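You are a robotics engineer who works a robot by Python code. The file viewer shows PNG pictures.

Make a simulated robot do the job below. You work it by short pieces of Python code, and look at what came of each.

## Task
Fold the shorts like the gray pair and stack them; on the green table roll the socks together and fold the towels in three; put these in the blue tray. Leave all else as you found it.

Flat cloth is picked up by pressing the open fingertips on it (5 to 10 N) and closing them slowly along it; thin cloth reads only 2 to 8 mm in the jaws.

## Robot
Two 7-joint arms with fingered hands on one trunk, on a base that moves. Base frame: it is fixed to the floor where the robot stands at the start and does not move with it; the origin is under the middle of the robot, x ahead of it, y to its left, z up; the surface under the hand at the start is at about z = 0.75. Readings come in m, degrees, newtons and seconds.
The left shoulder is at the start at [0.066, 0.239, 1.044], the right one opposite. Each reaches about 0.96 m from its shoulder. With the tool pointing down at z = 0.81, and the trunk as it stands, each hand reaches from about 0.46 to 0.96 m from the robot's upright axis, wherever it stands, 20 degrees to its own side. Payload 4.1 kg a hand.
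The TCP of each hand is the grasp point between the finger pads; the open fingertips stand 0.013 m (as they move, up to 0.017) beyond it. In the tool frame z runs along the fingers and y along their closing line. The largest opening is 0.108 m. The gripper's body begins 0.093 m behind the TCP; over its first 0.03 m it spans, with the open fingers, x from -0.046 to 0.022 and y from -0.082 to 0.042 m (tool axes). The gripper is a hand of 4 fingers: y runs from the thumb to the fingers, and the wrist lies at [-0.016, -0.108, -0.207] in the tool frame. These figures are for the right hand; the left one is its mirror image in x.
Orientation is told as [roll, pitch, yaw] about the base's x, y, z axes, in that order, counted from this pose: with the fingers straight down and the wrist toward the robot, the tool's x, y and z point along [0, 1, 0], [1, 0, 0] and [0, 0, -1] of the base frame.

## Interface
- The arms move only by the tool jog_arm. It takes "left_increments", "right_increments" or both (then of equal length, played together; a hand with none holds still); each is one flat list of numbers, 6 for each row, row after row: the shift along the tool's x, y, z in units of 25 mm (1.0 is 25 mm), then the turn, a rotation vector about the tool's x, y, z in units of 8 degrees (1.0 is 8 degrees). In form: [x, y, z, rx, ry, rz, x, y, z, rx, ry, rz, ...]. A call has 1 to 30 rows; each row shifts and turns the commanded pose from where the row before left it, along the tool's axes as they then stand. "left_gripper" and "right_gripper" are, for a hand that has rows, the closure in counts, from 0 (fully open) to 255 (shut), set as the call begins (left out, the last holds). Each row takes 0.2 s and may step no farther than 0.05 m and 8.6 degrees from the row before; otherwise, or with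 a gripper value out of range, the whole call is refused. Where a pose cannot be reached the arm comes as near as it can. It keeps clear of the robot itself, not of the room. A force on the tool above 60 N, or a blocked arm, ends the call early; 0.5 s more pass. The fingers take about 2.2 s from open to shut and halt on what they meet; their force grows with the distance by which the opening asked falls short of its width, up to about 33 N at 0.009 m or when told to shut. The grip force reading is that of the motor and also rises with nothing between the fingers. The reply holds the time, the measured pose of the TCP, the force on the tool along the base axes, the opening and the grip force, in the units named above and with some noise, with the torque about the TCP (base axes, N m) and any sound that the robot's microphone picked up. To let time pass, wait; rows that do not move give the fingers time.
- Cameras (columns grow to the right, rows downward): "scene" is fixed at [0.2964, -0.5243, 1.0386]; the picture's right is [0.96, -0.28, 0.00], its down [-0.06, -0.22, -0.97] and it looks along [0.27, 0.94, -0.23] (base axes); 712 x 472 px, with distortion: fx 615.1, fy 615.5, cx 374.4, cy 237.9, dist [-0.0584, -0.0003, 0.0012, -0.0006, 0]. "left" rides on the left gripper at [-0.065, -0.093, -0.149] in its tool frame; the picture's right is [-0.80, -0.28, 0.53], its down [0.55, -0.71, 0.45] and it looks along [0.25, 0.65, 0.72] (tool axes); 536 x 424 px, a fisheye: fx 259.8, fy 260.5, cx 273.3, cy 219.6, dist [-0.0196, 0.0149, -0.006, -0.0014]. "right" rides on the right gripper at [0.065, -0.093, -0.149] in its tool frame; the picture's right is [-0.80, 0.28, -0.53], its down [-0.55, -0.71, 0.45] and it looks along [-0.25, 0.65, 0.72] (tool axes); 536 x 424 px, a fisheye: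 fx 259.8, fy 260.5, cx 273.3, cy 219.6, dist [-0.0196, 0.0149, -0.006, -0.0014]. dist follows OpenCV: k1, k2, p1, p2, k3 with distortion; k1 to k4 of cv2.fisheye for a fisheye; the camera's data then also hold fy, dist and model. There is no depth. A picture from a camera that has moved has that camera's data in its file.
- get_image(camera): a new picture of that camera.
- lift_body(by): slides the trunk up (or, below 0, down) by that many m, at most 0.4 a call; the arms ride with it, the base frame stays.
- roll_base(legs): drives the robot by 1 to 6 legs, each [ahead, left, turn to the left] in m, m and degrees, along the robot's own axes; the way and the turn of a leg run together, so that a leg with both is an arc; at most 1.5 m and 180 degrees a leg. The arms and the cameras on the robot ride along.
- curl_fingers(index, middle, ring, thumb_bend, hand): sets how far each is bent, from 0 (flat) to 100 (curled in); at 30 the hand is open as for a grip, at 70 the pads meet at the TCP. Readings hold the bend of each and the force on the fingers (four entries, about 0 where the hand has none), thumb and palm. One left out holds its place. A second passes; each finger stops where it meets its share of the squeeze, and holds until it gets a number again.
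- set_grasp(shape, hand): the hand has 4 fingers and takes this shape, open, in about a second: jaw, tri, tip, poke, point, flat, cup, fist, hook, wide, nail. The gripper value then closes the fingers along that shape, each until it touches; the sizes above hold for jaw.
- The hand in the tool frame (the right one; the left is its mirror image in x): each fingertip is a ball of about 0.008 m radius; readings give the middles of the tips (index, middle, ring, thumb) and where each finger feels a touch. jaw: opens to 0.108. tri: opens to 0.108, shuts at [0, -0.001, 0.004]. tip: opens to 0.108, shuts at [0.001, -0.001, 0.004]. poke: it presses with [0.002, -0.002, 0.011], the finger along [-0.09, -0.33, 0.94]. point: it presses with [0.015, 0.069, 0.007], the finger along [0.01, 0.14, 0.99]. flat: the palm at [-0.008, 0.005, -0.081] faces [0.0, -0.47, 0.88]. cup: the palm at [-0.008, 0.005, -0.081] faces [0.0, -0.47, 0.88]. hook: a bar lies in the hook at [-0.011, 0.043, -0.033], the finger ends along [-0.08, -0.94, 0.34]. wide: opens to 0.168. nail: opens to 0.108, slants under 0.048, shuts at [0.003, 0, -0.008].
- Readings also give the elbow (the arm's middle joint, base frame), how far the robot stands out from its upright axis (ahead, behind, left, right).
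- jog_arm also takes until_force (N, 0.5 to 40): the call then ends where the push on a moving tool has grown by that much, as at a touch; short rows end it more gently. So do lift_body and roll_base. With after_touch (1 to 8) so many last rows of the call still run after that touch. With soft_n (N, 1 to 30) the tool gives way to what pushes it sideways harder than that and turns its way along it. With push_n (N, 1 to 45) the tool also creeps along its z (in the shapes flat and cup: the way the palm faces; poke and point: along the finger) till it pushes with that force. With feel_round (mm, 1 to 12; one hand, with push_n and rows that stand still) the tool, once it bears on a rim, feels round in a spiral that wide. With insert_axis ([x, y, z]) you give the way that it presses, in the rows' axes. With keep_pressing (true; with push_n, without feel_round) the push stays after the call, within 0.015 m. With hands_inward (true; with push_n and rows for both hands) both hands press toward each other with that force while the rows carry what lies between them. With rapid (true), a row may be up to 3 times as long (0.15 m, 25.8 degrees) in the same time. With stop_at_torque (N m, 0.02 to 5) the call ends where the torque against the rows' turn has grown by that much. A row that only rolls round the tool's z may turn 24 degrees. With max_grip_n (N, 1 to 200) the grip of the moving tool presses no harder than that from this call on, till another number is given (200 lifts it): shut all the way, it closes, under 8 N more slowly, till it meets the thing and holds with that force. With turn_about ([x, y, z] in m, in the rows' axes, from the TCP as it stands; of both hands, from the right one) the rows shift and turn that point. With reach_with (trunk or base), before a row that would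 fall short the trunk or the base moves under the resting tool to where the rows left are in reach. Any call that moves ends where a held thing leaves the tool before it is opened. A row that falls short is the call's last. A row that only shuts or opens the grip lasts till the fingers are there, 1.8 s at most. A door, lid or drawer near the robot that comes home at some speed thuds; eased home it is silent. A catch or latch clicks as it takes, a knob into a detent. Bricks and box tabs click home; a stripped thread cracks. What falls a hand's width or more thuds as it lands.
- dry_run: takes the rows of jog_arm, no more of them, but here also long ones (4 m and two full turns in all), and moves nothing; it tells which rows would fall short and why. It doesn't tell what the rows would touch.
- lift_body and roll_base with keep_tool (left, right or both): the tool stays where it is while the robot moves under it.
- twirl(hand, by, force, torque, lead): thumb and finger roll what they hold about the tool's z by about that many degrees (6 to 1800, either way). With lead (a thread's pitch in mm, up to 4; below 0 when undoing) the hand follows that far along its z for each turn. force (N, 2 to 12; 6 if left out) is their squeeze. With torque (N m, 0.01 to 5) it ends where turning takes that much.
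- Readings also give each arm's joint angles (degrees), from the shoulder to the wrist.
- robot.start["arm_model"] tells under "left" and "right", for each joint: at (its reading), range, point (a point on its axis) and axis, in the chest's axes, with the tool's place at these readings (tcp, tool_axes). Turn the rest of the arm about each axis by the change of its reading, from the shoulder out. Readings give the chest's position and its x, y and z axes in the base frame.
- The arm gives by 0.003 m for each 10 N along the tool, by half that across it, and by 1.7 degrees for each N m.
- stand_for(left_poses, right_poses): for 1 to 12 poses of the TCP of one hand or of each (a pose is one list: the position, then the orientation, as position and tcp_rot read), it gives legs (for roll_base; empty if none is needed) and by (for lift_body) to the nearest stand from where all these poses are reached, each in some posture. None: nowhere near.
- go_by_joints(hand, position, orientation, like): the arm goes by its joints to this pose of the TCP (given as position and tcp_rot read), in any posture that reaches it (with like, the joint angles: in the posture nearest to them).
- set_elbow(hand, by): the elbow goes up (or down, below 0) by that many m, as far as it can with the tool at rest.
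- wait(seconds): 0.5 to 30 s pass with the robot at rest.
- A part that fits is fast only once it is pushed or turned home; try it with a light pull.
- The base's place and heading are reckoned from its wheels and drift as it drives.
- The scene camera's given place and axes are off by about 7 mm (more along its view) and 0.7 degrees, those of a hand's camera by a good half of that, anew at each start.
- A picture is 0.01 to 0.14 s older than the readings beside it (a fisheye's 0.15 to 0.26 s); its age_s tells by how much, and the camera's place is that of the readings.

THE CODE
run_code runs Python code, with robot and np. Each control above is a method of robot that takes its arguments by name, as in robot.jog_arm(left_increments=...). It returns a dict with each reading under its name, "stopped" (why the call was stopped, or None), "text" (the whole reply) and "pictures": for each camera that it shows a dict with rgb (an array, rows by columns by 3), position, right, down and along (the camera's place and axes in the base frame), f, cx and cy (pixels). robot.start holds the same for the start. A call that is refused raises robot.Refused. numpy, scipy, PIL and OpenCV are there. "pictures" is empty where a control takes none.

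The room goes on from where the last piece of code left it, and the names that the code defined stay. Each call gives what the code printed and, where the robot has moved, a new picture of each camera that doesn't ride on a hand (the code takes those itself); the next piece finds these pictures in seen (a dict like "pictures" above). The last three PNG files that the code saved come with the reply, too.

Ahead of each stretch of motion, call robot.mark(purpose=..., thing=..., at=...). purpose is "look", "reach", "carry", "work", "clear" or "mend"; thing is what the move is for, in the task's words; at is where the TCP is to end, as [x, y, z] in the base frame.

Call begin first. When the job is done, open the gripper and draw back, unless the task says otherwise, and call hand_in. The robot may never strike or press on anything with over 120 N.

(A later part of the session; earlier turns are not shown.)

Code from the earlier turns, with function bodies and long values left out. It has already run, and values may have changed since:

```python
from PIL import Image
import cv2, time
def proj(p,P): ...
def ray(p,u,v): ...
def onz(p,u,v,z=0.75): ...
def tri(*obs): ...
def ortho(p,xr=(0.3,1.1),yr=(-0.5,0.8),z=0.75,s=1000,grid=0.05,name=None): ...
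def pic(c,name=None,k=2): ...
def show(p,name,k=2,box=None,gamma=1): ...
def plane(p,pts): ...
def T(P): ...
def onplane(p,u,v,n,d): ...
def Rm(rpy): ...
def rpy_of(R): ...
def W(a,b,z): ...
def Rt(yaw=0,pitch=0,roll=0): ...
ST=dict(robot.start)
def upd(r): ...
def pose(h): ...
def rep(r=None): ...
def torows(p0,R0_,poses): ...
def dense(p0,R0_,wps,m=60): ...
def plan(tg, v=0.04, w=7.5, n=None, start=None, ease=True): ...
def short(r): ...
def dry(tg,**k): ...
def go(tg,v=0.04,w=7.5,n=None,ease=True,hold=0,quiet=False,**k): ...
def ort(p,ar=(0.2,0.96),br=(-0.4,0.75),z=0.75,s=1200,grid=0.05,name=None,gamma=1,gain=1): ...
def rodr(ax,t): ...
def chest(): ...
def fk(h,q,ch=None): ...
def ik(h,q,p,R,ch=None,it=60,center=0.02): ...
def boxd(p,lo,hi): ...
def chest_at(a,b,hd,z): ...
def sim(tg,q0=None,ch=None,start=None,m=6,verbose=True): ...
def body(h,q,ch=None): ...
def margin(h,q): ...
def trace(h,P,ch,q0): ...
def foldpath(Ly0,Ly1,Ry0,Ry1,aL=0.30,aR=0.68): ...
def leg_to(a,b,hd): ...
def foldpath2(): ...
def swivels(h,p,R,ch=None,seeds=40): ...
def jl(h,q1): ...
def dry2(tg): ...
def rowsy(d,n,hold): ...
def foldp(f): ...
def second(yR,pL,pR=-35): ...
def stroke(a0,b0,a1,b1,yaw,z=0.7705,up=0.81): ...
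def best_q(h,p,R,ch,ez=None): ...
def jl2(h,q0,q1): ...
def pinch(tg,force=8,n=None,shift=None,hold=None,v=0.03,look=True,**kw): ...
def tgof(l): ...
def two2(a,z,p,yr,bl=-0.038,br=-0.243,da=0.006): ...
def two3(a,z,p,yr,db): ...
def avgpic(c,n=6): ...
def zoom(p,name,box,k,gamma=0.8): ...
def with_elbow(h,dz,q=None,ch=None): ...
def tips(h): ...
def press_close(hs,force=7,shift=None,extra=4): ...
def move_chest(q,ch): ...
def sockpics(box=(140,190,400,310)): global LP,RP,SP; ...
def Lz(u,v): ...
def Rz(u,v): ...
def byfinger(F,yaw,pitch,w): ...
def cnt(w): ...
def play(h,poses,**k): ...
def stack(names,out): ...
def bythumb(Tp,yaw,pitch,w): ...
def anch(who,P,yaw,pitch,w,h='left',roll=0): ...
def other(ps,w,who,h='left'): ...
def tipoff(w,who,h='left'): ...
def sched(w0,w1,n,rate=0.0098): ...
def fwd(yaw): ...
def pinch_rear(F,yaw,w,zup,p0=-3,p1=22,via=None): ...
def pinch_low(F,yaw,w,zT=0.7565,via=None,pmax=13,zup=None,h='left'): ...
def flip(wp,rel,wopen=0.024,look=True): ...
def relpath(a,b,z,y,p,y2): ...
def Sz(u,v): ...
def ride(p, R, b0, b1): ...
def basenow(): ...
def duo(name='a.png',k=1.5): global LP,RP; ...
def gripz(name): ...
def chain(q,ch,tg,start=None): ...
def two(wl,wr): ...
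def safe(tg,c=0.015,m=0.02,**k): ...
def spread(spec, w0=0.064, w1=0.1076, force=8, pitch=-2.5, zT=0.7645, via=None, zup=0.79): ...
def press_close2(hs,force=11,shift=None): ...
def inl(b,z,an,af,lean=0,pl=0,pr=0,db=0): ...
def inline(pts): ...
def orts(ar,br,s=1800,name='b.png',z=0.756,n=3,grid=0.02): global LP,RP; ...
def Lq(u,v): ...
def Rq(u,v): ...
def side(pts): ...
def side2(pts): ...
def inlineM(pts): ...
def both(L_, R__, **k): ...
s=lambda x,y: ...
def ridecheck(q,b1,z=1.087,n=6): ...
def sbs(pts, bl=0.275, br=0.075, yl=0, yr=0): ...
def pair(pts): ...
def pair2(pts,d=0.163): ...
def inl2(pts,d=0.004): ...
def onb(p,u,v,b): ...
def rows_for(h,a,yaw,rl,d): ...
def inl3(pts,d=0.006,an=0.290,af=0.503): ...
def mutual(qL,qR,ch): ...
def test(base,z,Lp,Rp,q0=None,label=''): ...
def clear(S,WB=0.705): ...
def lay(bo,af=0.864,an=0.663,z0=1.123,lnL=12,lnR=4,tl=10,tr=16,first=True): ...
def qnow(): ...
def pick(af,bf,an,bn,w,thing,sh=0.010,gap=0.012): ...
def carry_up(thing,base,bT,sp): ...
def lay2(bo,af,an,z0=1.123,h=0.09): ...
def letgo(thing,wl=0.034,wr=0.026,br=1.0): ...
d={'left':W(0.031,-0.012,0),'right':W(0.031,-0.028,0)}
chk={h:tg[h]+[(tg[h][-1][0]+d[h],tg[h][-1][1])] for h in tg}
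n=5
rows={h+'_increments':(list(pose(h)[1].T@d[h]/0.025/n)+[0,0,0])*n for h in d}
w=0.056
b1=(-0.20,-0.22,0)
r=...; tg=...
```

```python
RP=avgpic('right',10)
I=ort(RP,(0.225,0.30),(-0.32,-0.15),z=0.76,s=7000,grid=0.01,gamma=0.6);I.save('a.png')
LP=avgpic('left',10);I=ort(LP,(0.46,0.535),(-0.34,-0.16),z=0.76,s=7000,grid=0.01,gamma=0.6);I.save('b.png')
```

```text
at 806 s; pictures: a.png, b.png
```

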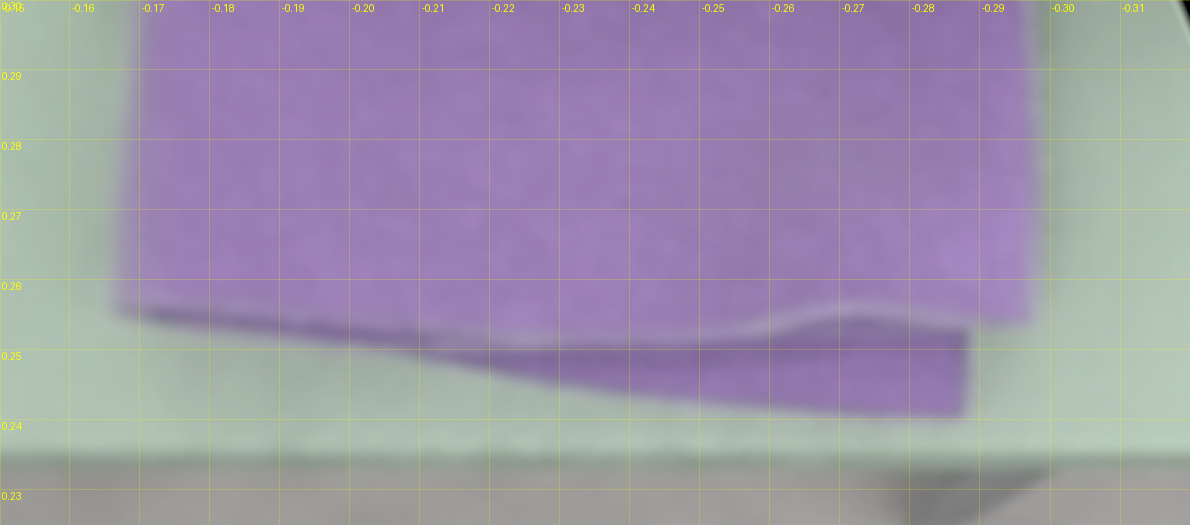

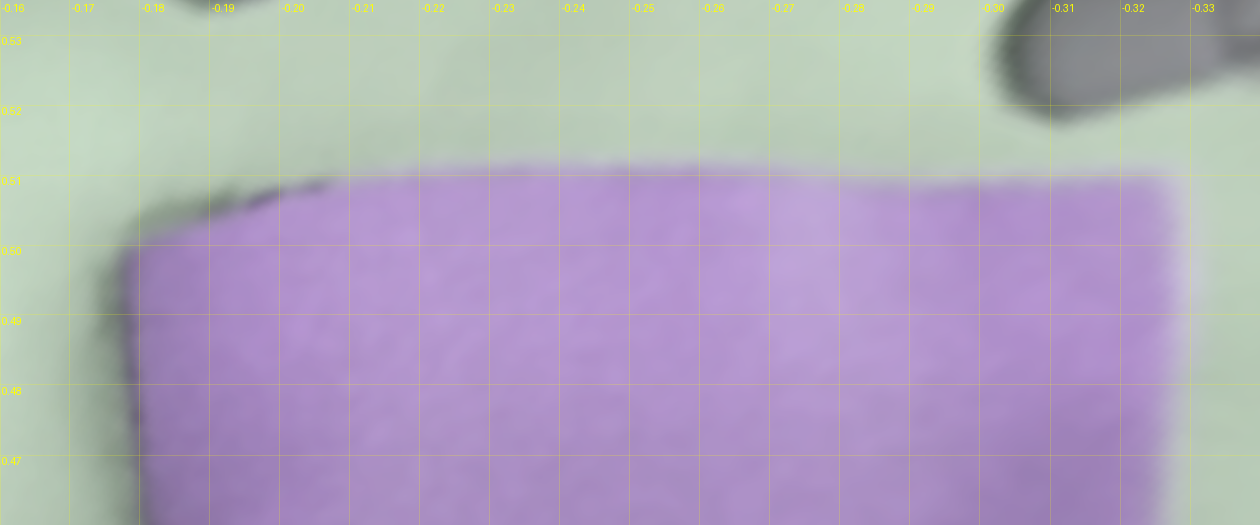

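```python
def pick2(af,bf,an,bn,wl,wr,thing,sh=0.010,gap=0.012):
    PL,RL=anch('T',(af,bf+gap,0.7615),-90,-0.8-0.005/(wl+0.016)*57.3,wl,'left');PR,RR=anch('F',(an,bn+gap,0.7615),90,-0.8+0.005/(wr+0.016)*57.3,wr,'right')
    up=np.array([0,0,1.])
    tg={'left':[(PL+0.035*up,RL),(PL+0.002*up,RL)],'right':[(PR+0.035*up,RR),(PR+0.002*up,RR)]}
    if not safe(tg): return
    robot.mark(purpose='reach',thing=thing,at=((PL+PR)/2).tolist())
    go(tg,v=0.018,quiet=True,left_gripper=cnt(wl+0.001),right_gripper=cnt(wr+0.001))
    print(np.round(tips('left'),3).tolist(),np.round(tips('right'),3).tolist())
    press_close2(['left','right'],12,shift={'left':-sh,'right':sh})
    bl=T(pose('left')[0]);br=T(pose('right')[0]);print(bl,br)
    robot.mark(purpose='carry',thing=thing,at=W((af+an)/2,bl[1]-0.02,0.825).tolist())
    go({'left':[(W(af,bl[1]-0.003,0.79),Rt(-90,-2)),(W(af,bl[1]-0.014,0.825),Rt(-90,0,2))],'right':[(W(an,br[1]-0.003,0.79),Rt(90,1)),(W(an,br[1]-0.014,0.825),Rt(90,0,-2))]},v=0.014)
pick2(0.473,-0.177,0.283,-0.173,0.058,0.065,'purple towel')
duo('a.png');gripz('b.png');SP=avgpic('scene',4); zoom(SP,'c.png',(170,300,570,472),3,gamma=0.8)
```

```text
err {'left': np.float64(0.0), 'right': np.float64(0.0)} clear {'left': (0.068, 'wrist-shelf', 0.0), 'right': (0.067, 'palm-table', 2.0)} mutual (np.float64(0.085), 'cam/palm', 0.0)
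[[0.46, -0.239, 0.769], [0.479, -0.24, 0.769], [0.497, -0.24, 0.774], [0.474, -0.165, 0.764]] [[0.274, -0.161, 0.763], [0.291, -0.161, 0.764], [0.311, -0.16, 0.768], [0.287, -0.242, 0.769]]
pressed {'left': ([0.7655, 0.7651, 0.7702, 0.7601], [-0.1, -1.4, 8.4]), 'right': ([0.7592, 0.7607, 0.7642, 0.7664], [-2.2, -1.0, 8.6])} None
closed {'left': ([[0.4613, -0.2302, 0.7648], [0.4797, -0.2312, 0.7654], [0.4978, -0.2266, 0.7687], [0.4655, -0.2036, 0.7675]], [-1.0, -4.1, 11.4], 0.0246), 'right': ([[0.2754, -0.1974, 0.7647], [0.2929, -0.1965, 0.7634], [0.311, -0.1925, 0.7655], [0.2856, -0.222, 0.7639]], [-0.1, -4.3, 15.1], 0.0016)}
[ 0.46947033 -0.1955753   0.7653    ] [ 0.28322711 -0.19337015  0.7656    ]
t 815.4 stopped None
  left T [ 0.473  -0.2088  0.8182] rpy [  1.4   0.8 -90.1] F [-1.9, -0.8, -1.8] w 0.0215 ff 33.0 elb [0.24 0.13 0.97] q [63.4, 30.2, -48.9, 88.7, 85.1, -73.0, -31.0]
  right T [ 0.283  -0.2072  0.8185] rpy [-1.6 -0.9 89.9] F [2.7, -1.2, -2.3] w 0.0004 ff 33.0 elb [ 0.23 -0.64  1.13] q [83.2, 53.1, -92.7, 131.2, 69.3, -34.4, 13.1]
  base [-0.1551, -0.2412, 10.2] chest [-0.1517, -0.2433, 1.0866]
at 816 s; pictures: scene, a.png, b.png, c.png
```

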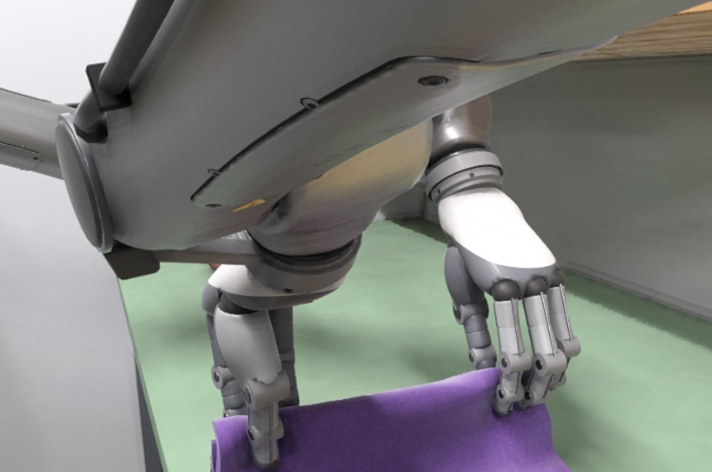

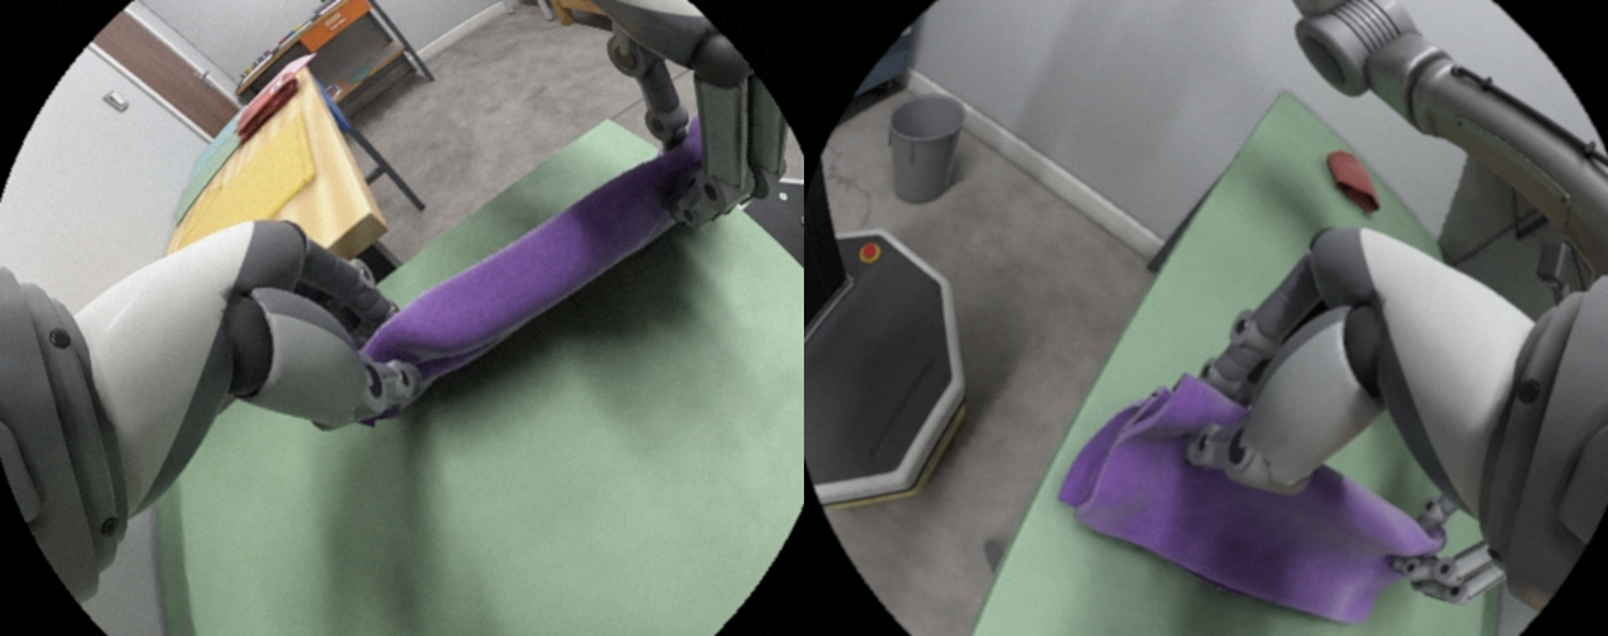

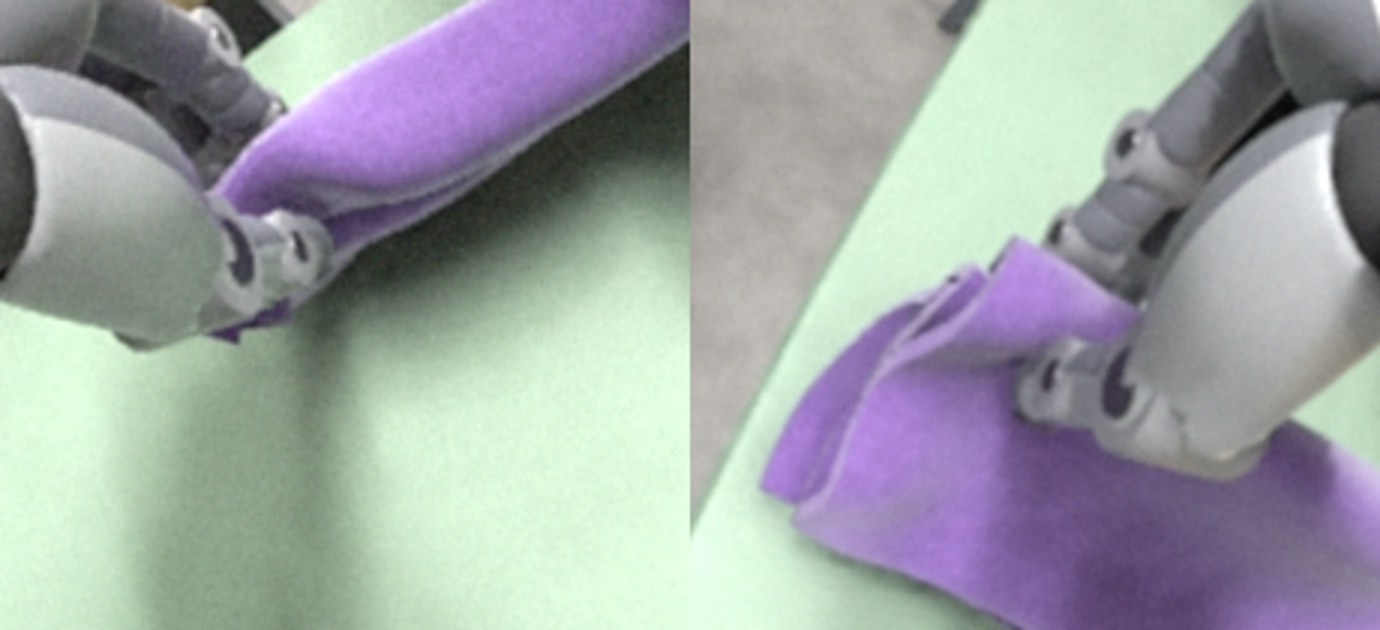

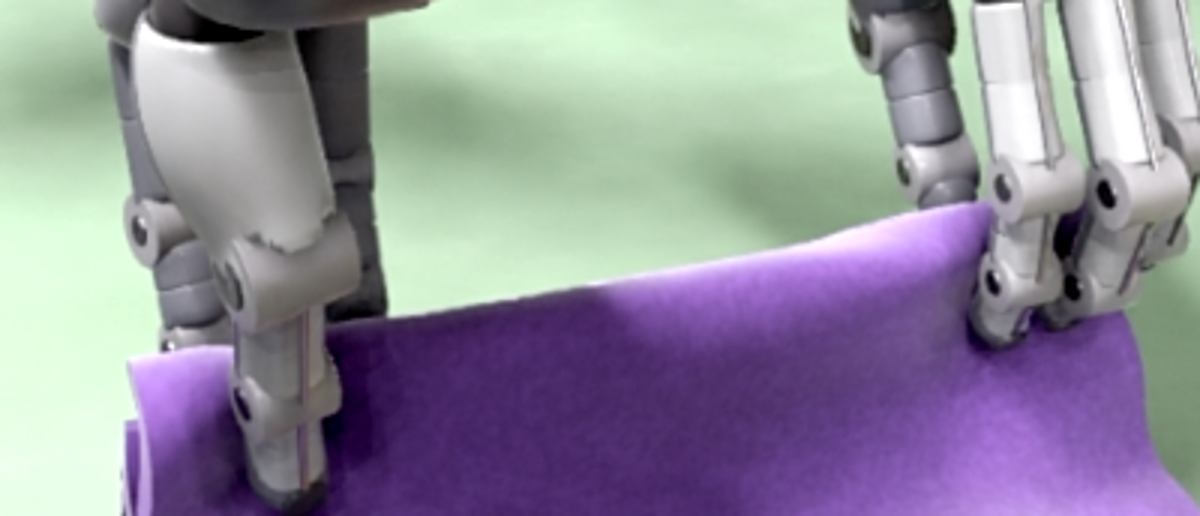

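```python
tg={'left':[(W(0.476,-0.215,0.87),Rt(-90,0,7)),(W(0.485,-0.18,0.935),Rt(-90,0,12))],'right':[(W(0.287,-0.215,0.87),Rt(90,0,-4)),(W(0.296,-0.18,0.935),Rt(90,0,-6))]}
if safe(tg):
    go(tg,v=0.02)
    duo('a.png');RP=avgpic('right',8);zoom(RP,'b.png',(160,230,300,350),9,gamma=0.7);SP=avgpic('scene',6); zoom(SP,'c.png',(180,190,600,430),3,gamma=0.7)
```

```text
err {'left': np.float64(0.0), 'right': np.float64(0.0)} clear {'left': (0.072, 'wrist-shelf', 1.5), 'right': (0.12, 'palm-table', 0.0)} mutual (np.float64(0.065), 'cam/palm', 2.0)
t 817.7 stopped None
  left T [ 0.4842 -0.1796  0.935 ] rpy [ 12.3   0.  -89.8] F [-1.2, 0.1, -1.4] w 0.0215 ff 32.5 elb [0.24 0.17 1.02] q [68.0, 37.5, -43.4, 98.6, 84.1, -75.0, -27.7]
  right T [ 0.2957 -0.1792  0.9353] rpy [-5.9  0.1 90. ] F [1.8, -1.6, -0.3] w 0.0004 ff 33.2 elb [ 0.23 -0.62  1.21] q [97.4, 53.7, -86.5, 131.5, 83.9, -39.3, 12.7]
  base [-0.1551, -0.2412, 10.2] chest [-0.1519, -0.2429, 1.0871]
at 818 s; pictures: scene, a.png, b.png, c.png
```

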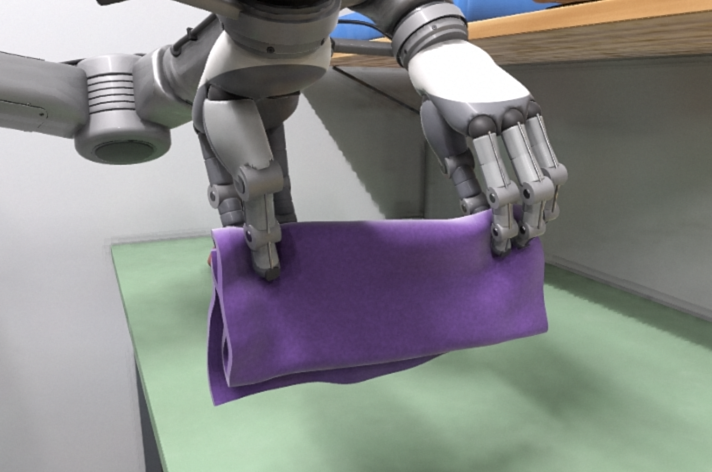

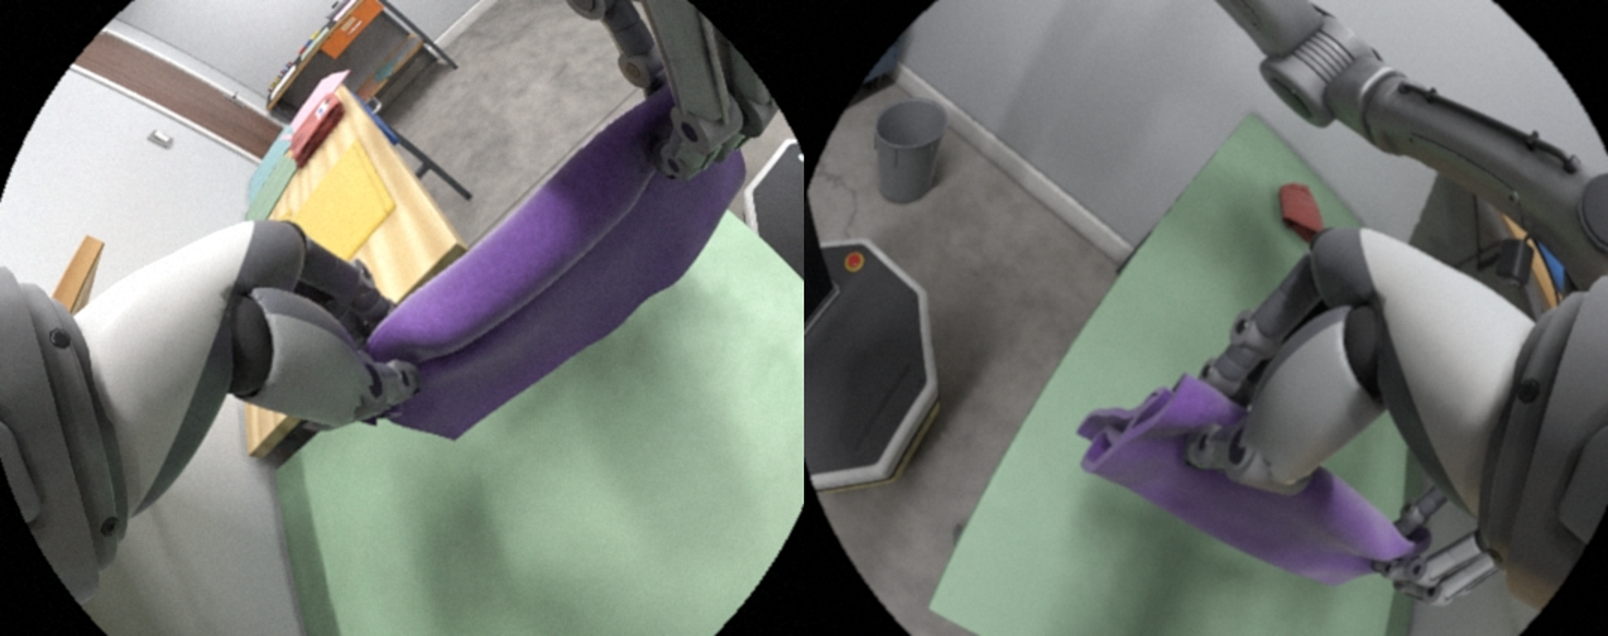

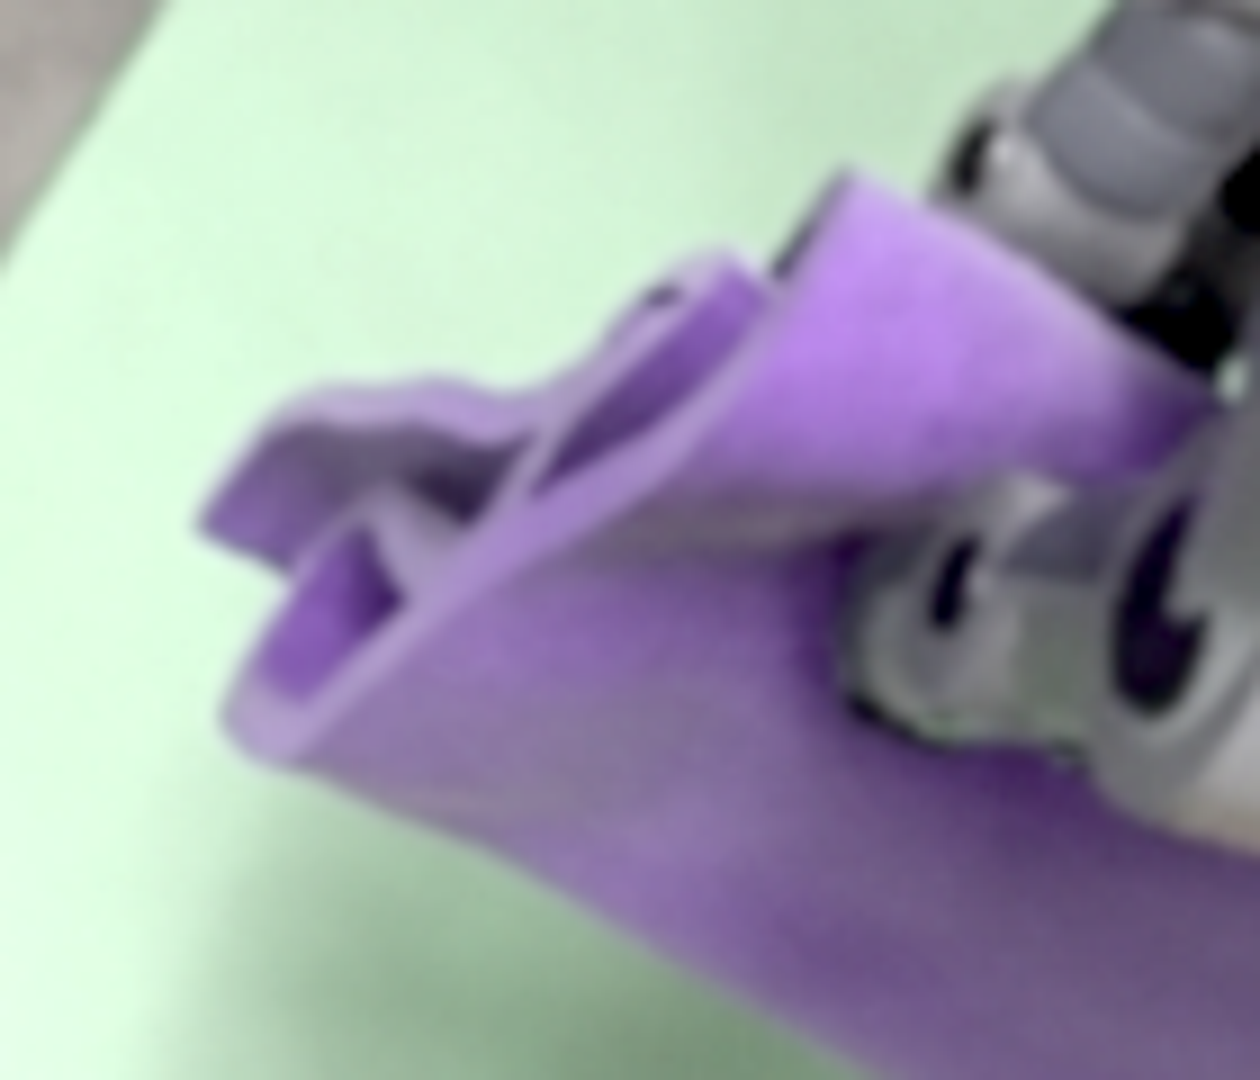

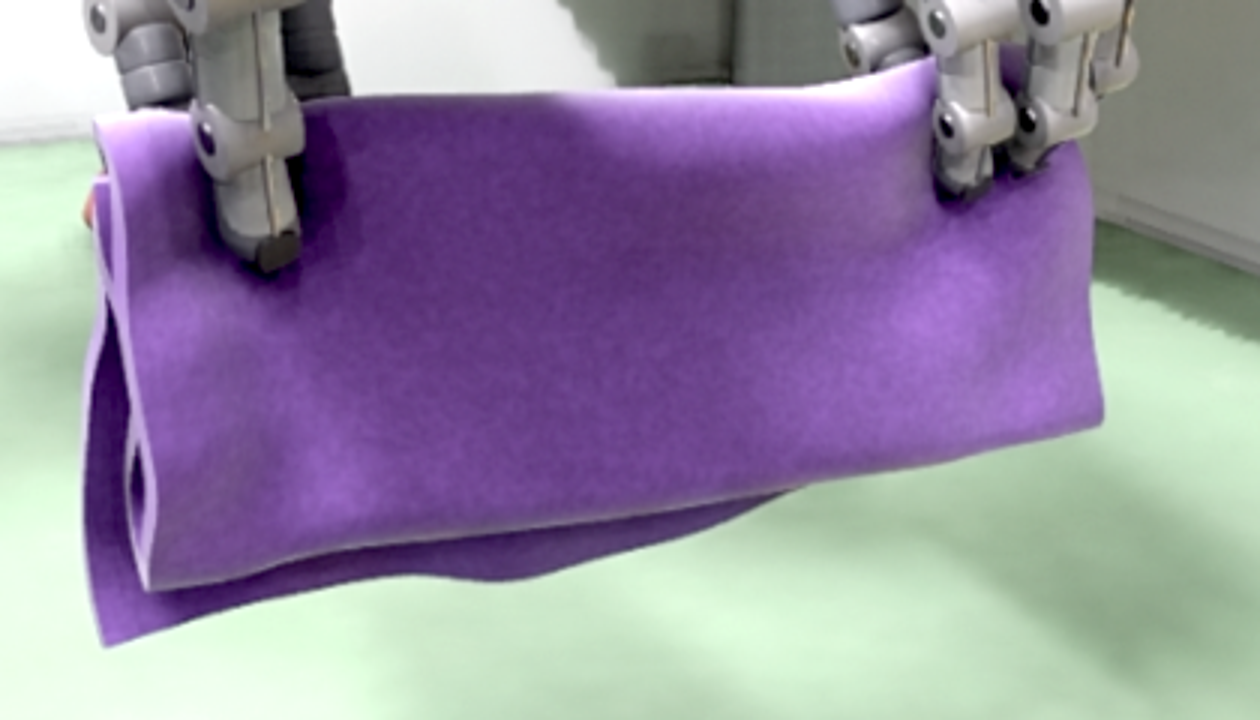

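```python
def S3(x,y): return (180+x/3,190+y/3)
def R9(x,y): return (160+x/9,230+y/9)
P={}
for nm,s_,r_ in [('crest',(97,122),(848,168)),('flap corner',(97,182),(725,252)),('outer fold',(150,590),(265,760)),('B',(106,646),(197,523))]:
    X,e=tri((SP,)+S3(*s_),(RP,)+R9(*r_));P[nm]=T(X);print(nm,np.round(T(X),3),e)
X,e=tri((SP,)+S3(1103,423),(RP,(1333-804)/1.5,584/1.5));print('far fold',np.round(T(X),3),e)
print('B far',np.round(onb(LP,455/1.5,440/1.5,-0.20),3),np.round(onb(LP,455/1.5,440/1.5,-0.19),3))
print(tips('left'),tips('right'))
```

```text
crest [ 0.272 -0.184  0.954] [array([-6.7,  2.8]), array([6.2, 3.5])]
flap corner [ 0.271 -0.189  0.943] [array([-6.6,  2.6]), array([5.8, 3.4])]
outer fold [ 0.275 -0.218  0.865] [array([-0.7,  0.3]), array([0.4, 0.2])]
B [ 0.266 -0.193  0.841] [array([-5.1,  1.7]), array([2.9, 1.9])]
far fold [ 0.522 -0.217  0.858] [array([-0.8,  1.1]), array([0.7, 0.2])]
B far [ 0.528 -0.2    0.837] [ 0.516 -0.19   0.857]
[[ 0.47584706 -0.21105609  0.92926344]
 [ 0.49465406 -0.21249045  0.93315821]
 [ 0.51141152 -0.20783193  0.93978359]
 [ 0.48056456 -0.18823949  0.93542685]] [[ 0.28842244 -0.18247994  0.93234647]
 [ 0.30625483 -0.17998059  0.93197319]
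 [ 0.32332987 -0.17837014  0.93795729]
 [ 0.29802299 -0.20507905  0.93287537]]
at 818 s; pictures: none, as the robot has not moved
```

```python
RP=avgpic('right',20);SP=avgpic('scene',20);LP=avgpic('left',12)
def sharp(p,box,k,name,g=0.8,amt=1.2):
    a=p['rgb'][box[1]:box[3],box[0]:box[2]].astype(np.float32)
    a=cv2.resize(a,None,fx=k,fy=k,interpolation=cv2.INTER_LANCZOS4);b=cv2.GaussianBlur(a,(0,0),k*1.1);a=a+amt*(a-b)
    lo,hi=np.percentile(a,0.5),np.percentile(a,99);Image.fromarray((255*np.clip((a-lo)/(hi-lo),0,1)**g).astype(np.uint8)).save(name)
sharp(RP,(200,240,270,305),16,'a.png');sharp(SP,(195,220,255,320),12,'b.png');sharp(LP,(215,225,315,300),12,'c.png',g=0.6)
```

```text
at 818 s; pictures: a.png, b.png, c.png
```

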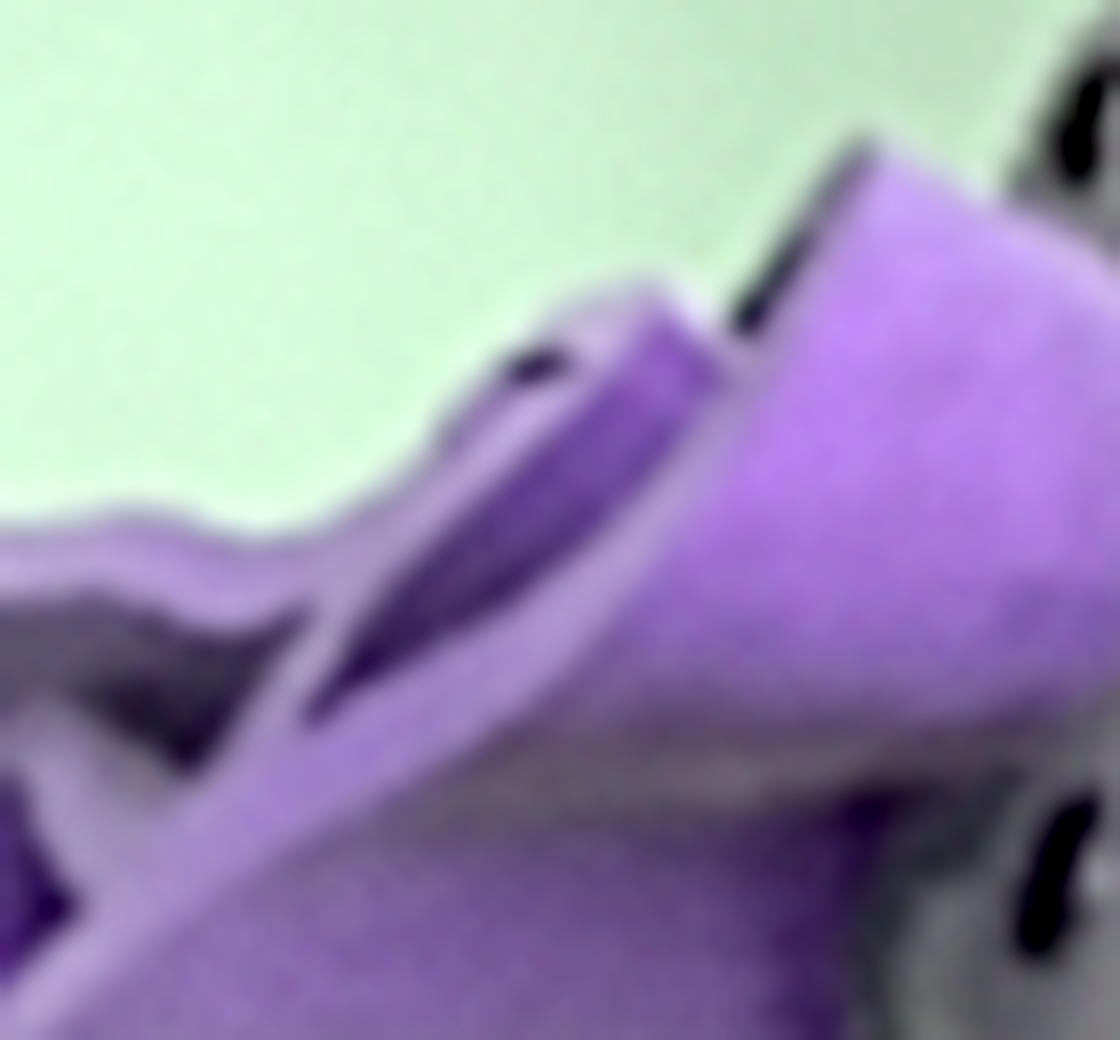

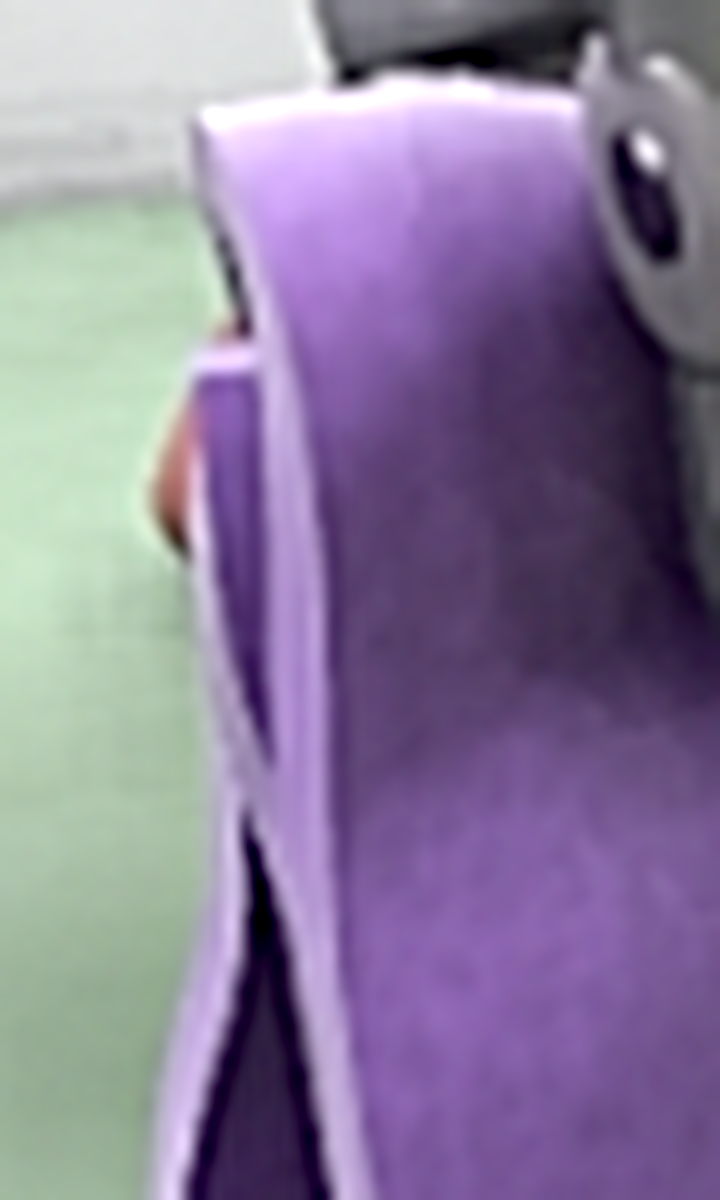

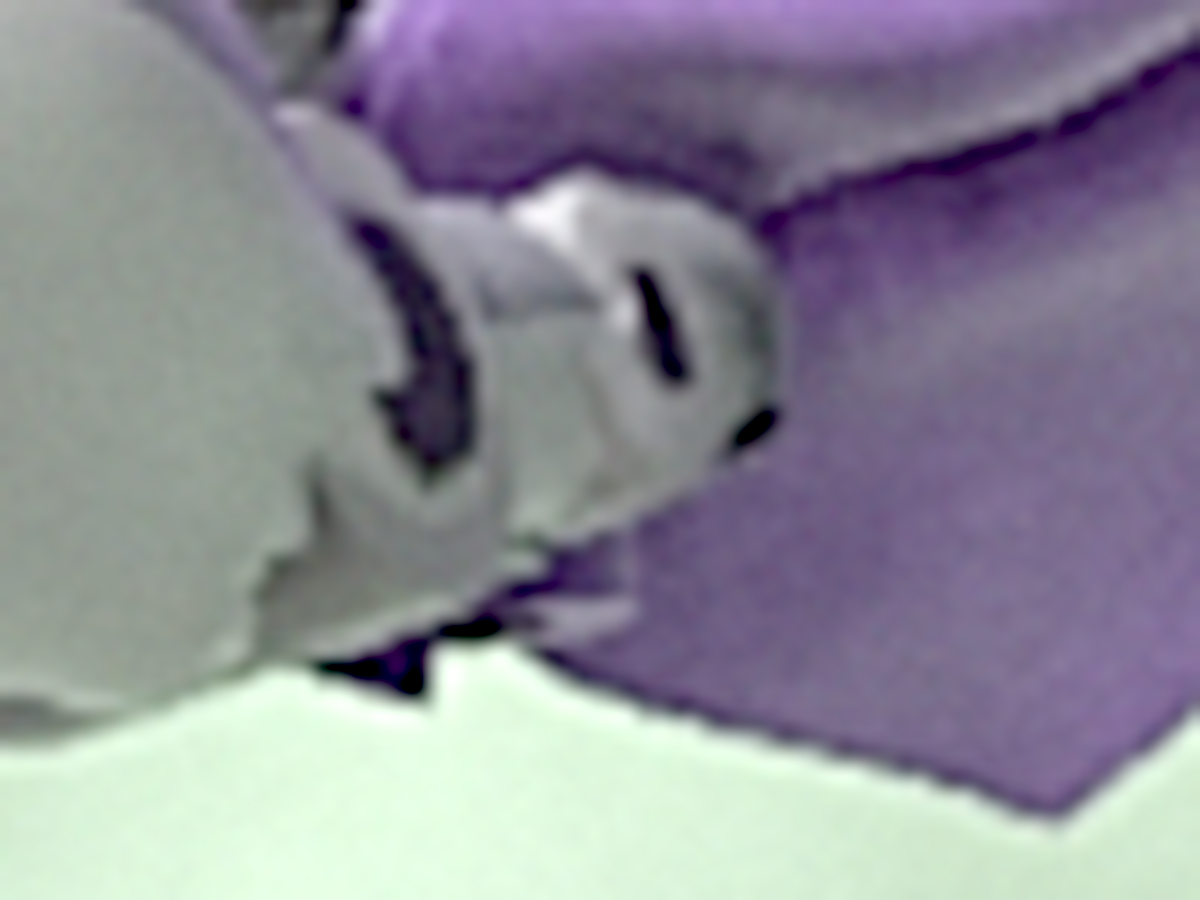

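```python
carry_up('purple towel',(0.08,-0.01,0),0.112,0.1885)
duo('a.png')
LP=avgpic('left',3);RP=avgpic('right',3)
I1=ort(LP,(0.56,0.98),(-0.1,0.45),z=1.17,s=1700,grid=0.02,gamma=0.7);I2=ort(RP,(0.56,0.98),(-0.1,0.45),z=1.17,s=1700,grid=0.02,gamma=0.7)
Image.fromarray(np.vstack([np.array(I1),np.array(I2)])).save('b.png')
```

```text
err {'left': np.float64(0.0), 'right': np.float64(0.0)} clear {'left': (0.175, 'thumb-rimR', 2.0), 'right': (0.255, 'fing-rimR', 2.0)} mutual (np.float64(0.061), 'cam/palm', 2.0)
ride (0.052, 'wrist-bwall') {'left': [0.849, 0.097, 1.319], 'right': [0.66, 0.102, 1.317]}
t 827.9 stopped None
  left T [0.8484 0.1007 1.3111] rpy [ 13.    0.1 -90.6] F [-0.4, 0.9, -1.3] w 0.0215 ff 33.2 elb [0.52 0.35 1.41] q [76.0, 37.7, -40.1, 72.2, 92.9, -80.8, -49.8]
  right T [0.6598 0.1031 1.3109] rpy [-4.9  0.  89.7] F [1.1, -3.4, -0.1] w 0.0004 ff 32.9 elb [ 0.52 -0.33  1.55] q [101.4, 38.4, -81.1, 103.5, 103.4, -45.5, -5.7]
  base [0.0674, -0.0082, 10.0] chest [0.0796, -0.0031, 1.4216]
(np.float64(0.06522195852684634), np.float64(-0.01887050942402817), 0.8000000000000007)
at 828 s; pictures: scene, a.png, b.png
```

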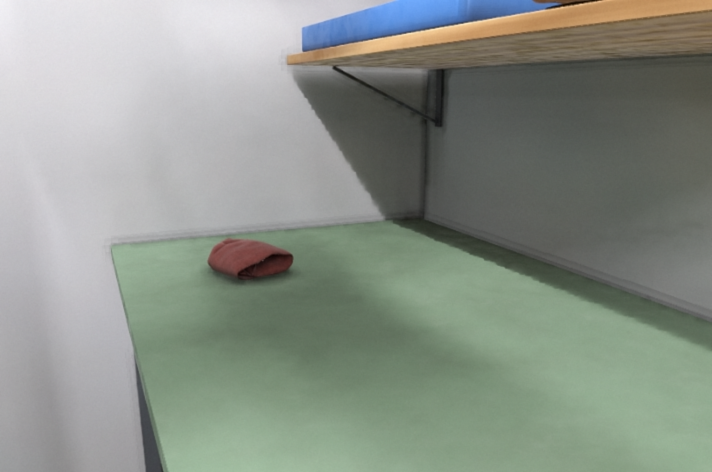

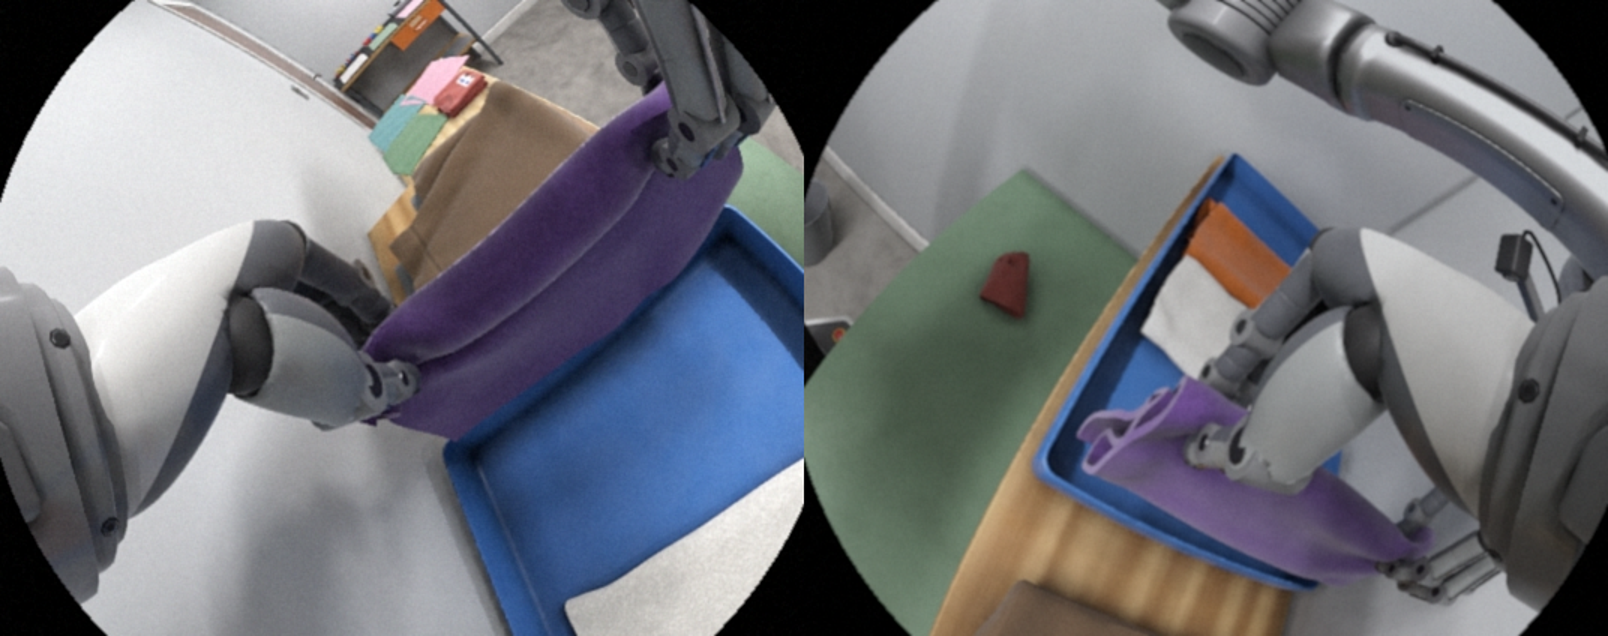

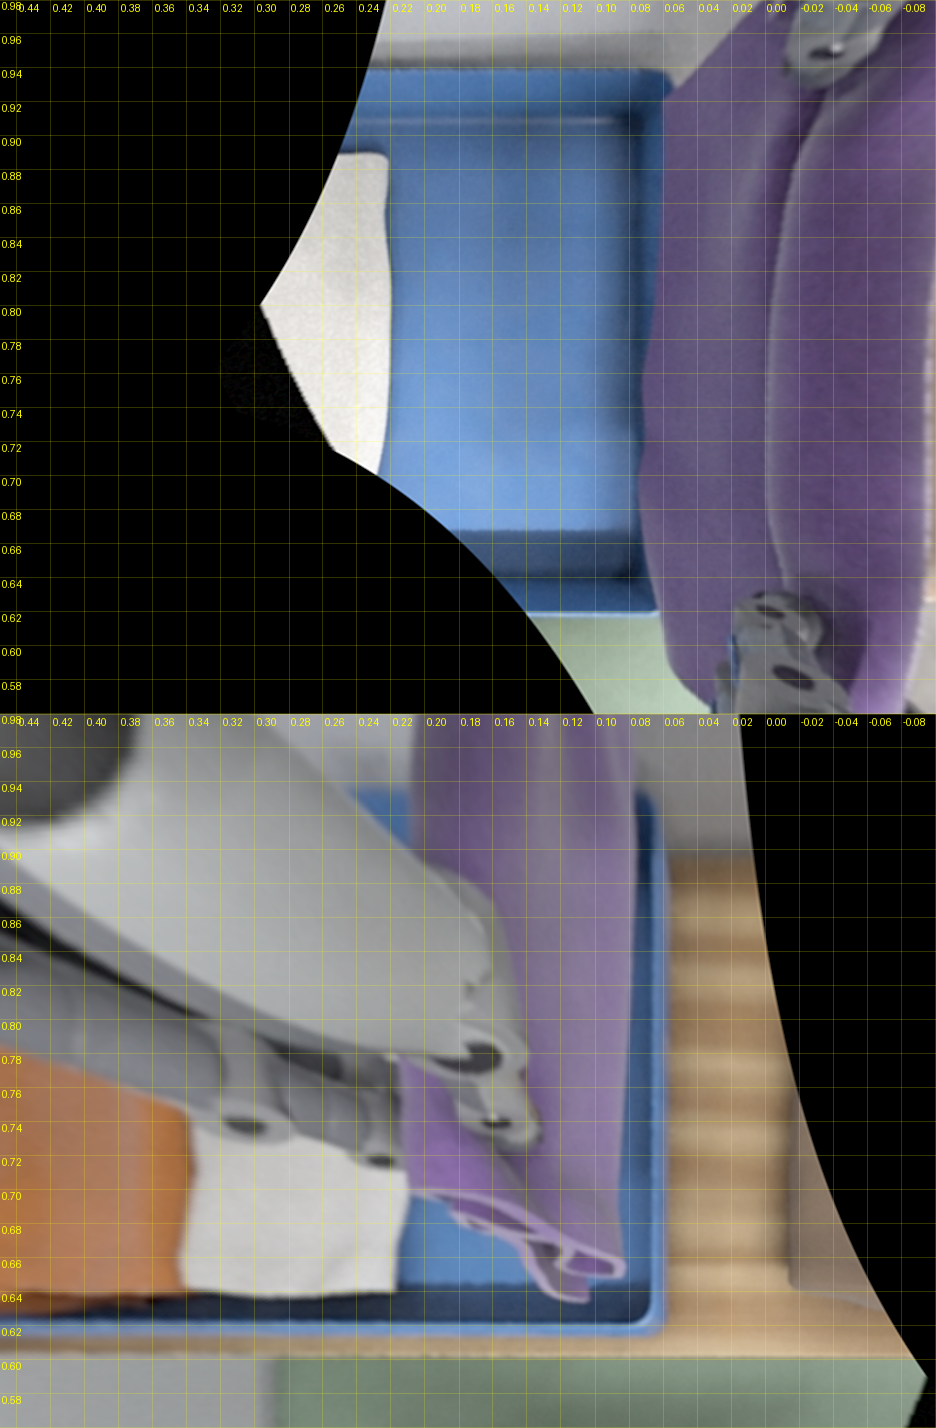

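```python
z0=1.123
P=[(0.113,1.265,0),(0.110,1.222,0),(0.128,1.206,0.2),(0.150,1.186,0.5),(0.167,1.166,0.8),(0.180,1.151,1),(0.189,1.144,1)]
tg={'left':[(W(0.8645,b+0.004*k,z),Rt(-90,-14*k,12-2*k)) for b,z,k in P],'right':[(W(0.676,b,z),Rt(90,17*k,-4+k)) for b,z,k in P]}
if safe(tg):
    go(tg,v=0.018)
    duo('a.png'); orts((0.58,0.96),(0.0,0.37),s=1900,z=1.133)
```

```text
err {'left': np.float64(0.0), 'right': np.float64(0.0)} clear {'left': (0.027, 'wrist-bwall', 5.8), 'right': (0.044, 'thumb-rimR', 3.2)} mutual (np.float64(0.061), 'cam/palm', 0.0)
t 832.2 stopped None
  left T [0.8643 0.1921 1.144 ] rpy [ 10.  -14.  -89.9] F [-1.1, 0.2, 0.2] w 0.0207 ff 32.5 elb [0.49 0.37 1.32] q [62.2, 35.5, -31.5, 52.5, 100.9, -77.5, -77.2]
  right T [0.6757 0.1896 1.1439] rpy [-2.9 16.9 90.1] F [1.5, -2.3, 0.5] w 0.0 ff 33.6 elb [ 0.54 -0.16  1.47] q [97.4, 10.5, -91.0, 75.5, 100.1, -52.6, -9.2]
  base [0.0673, -0.0082, 10.0] chest [0.079, -0.0021, 1.4222]
at 833 s; pictures: scene, a.png, b.png
```

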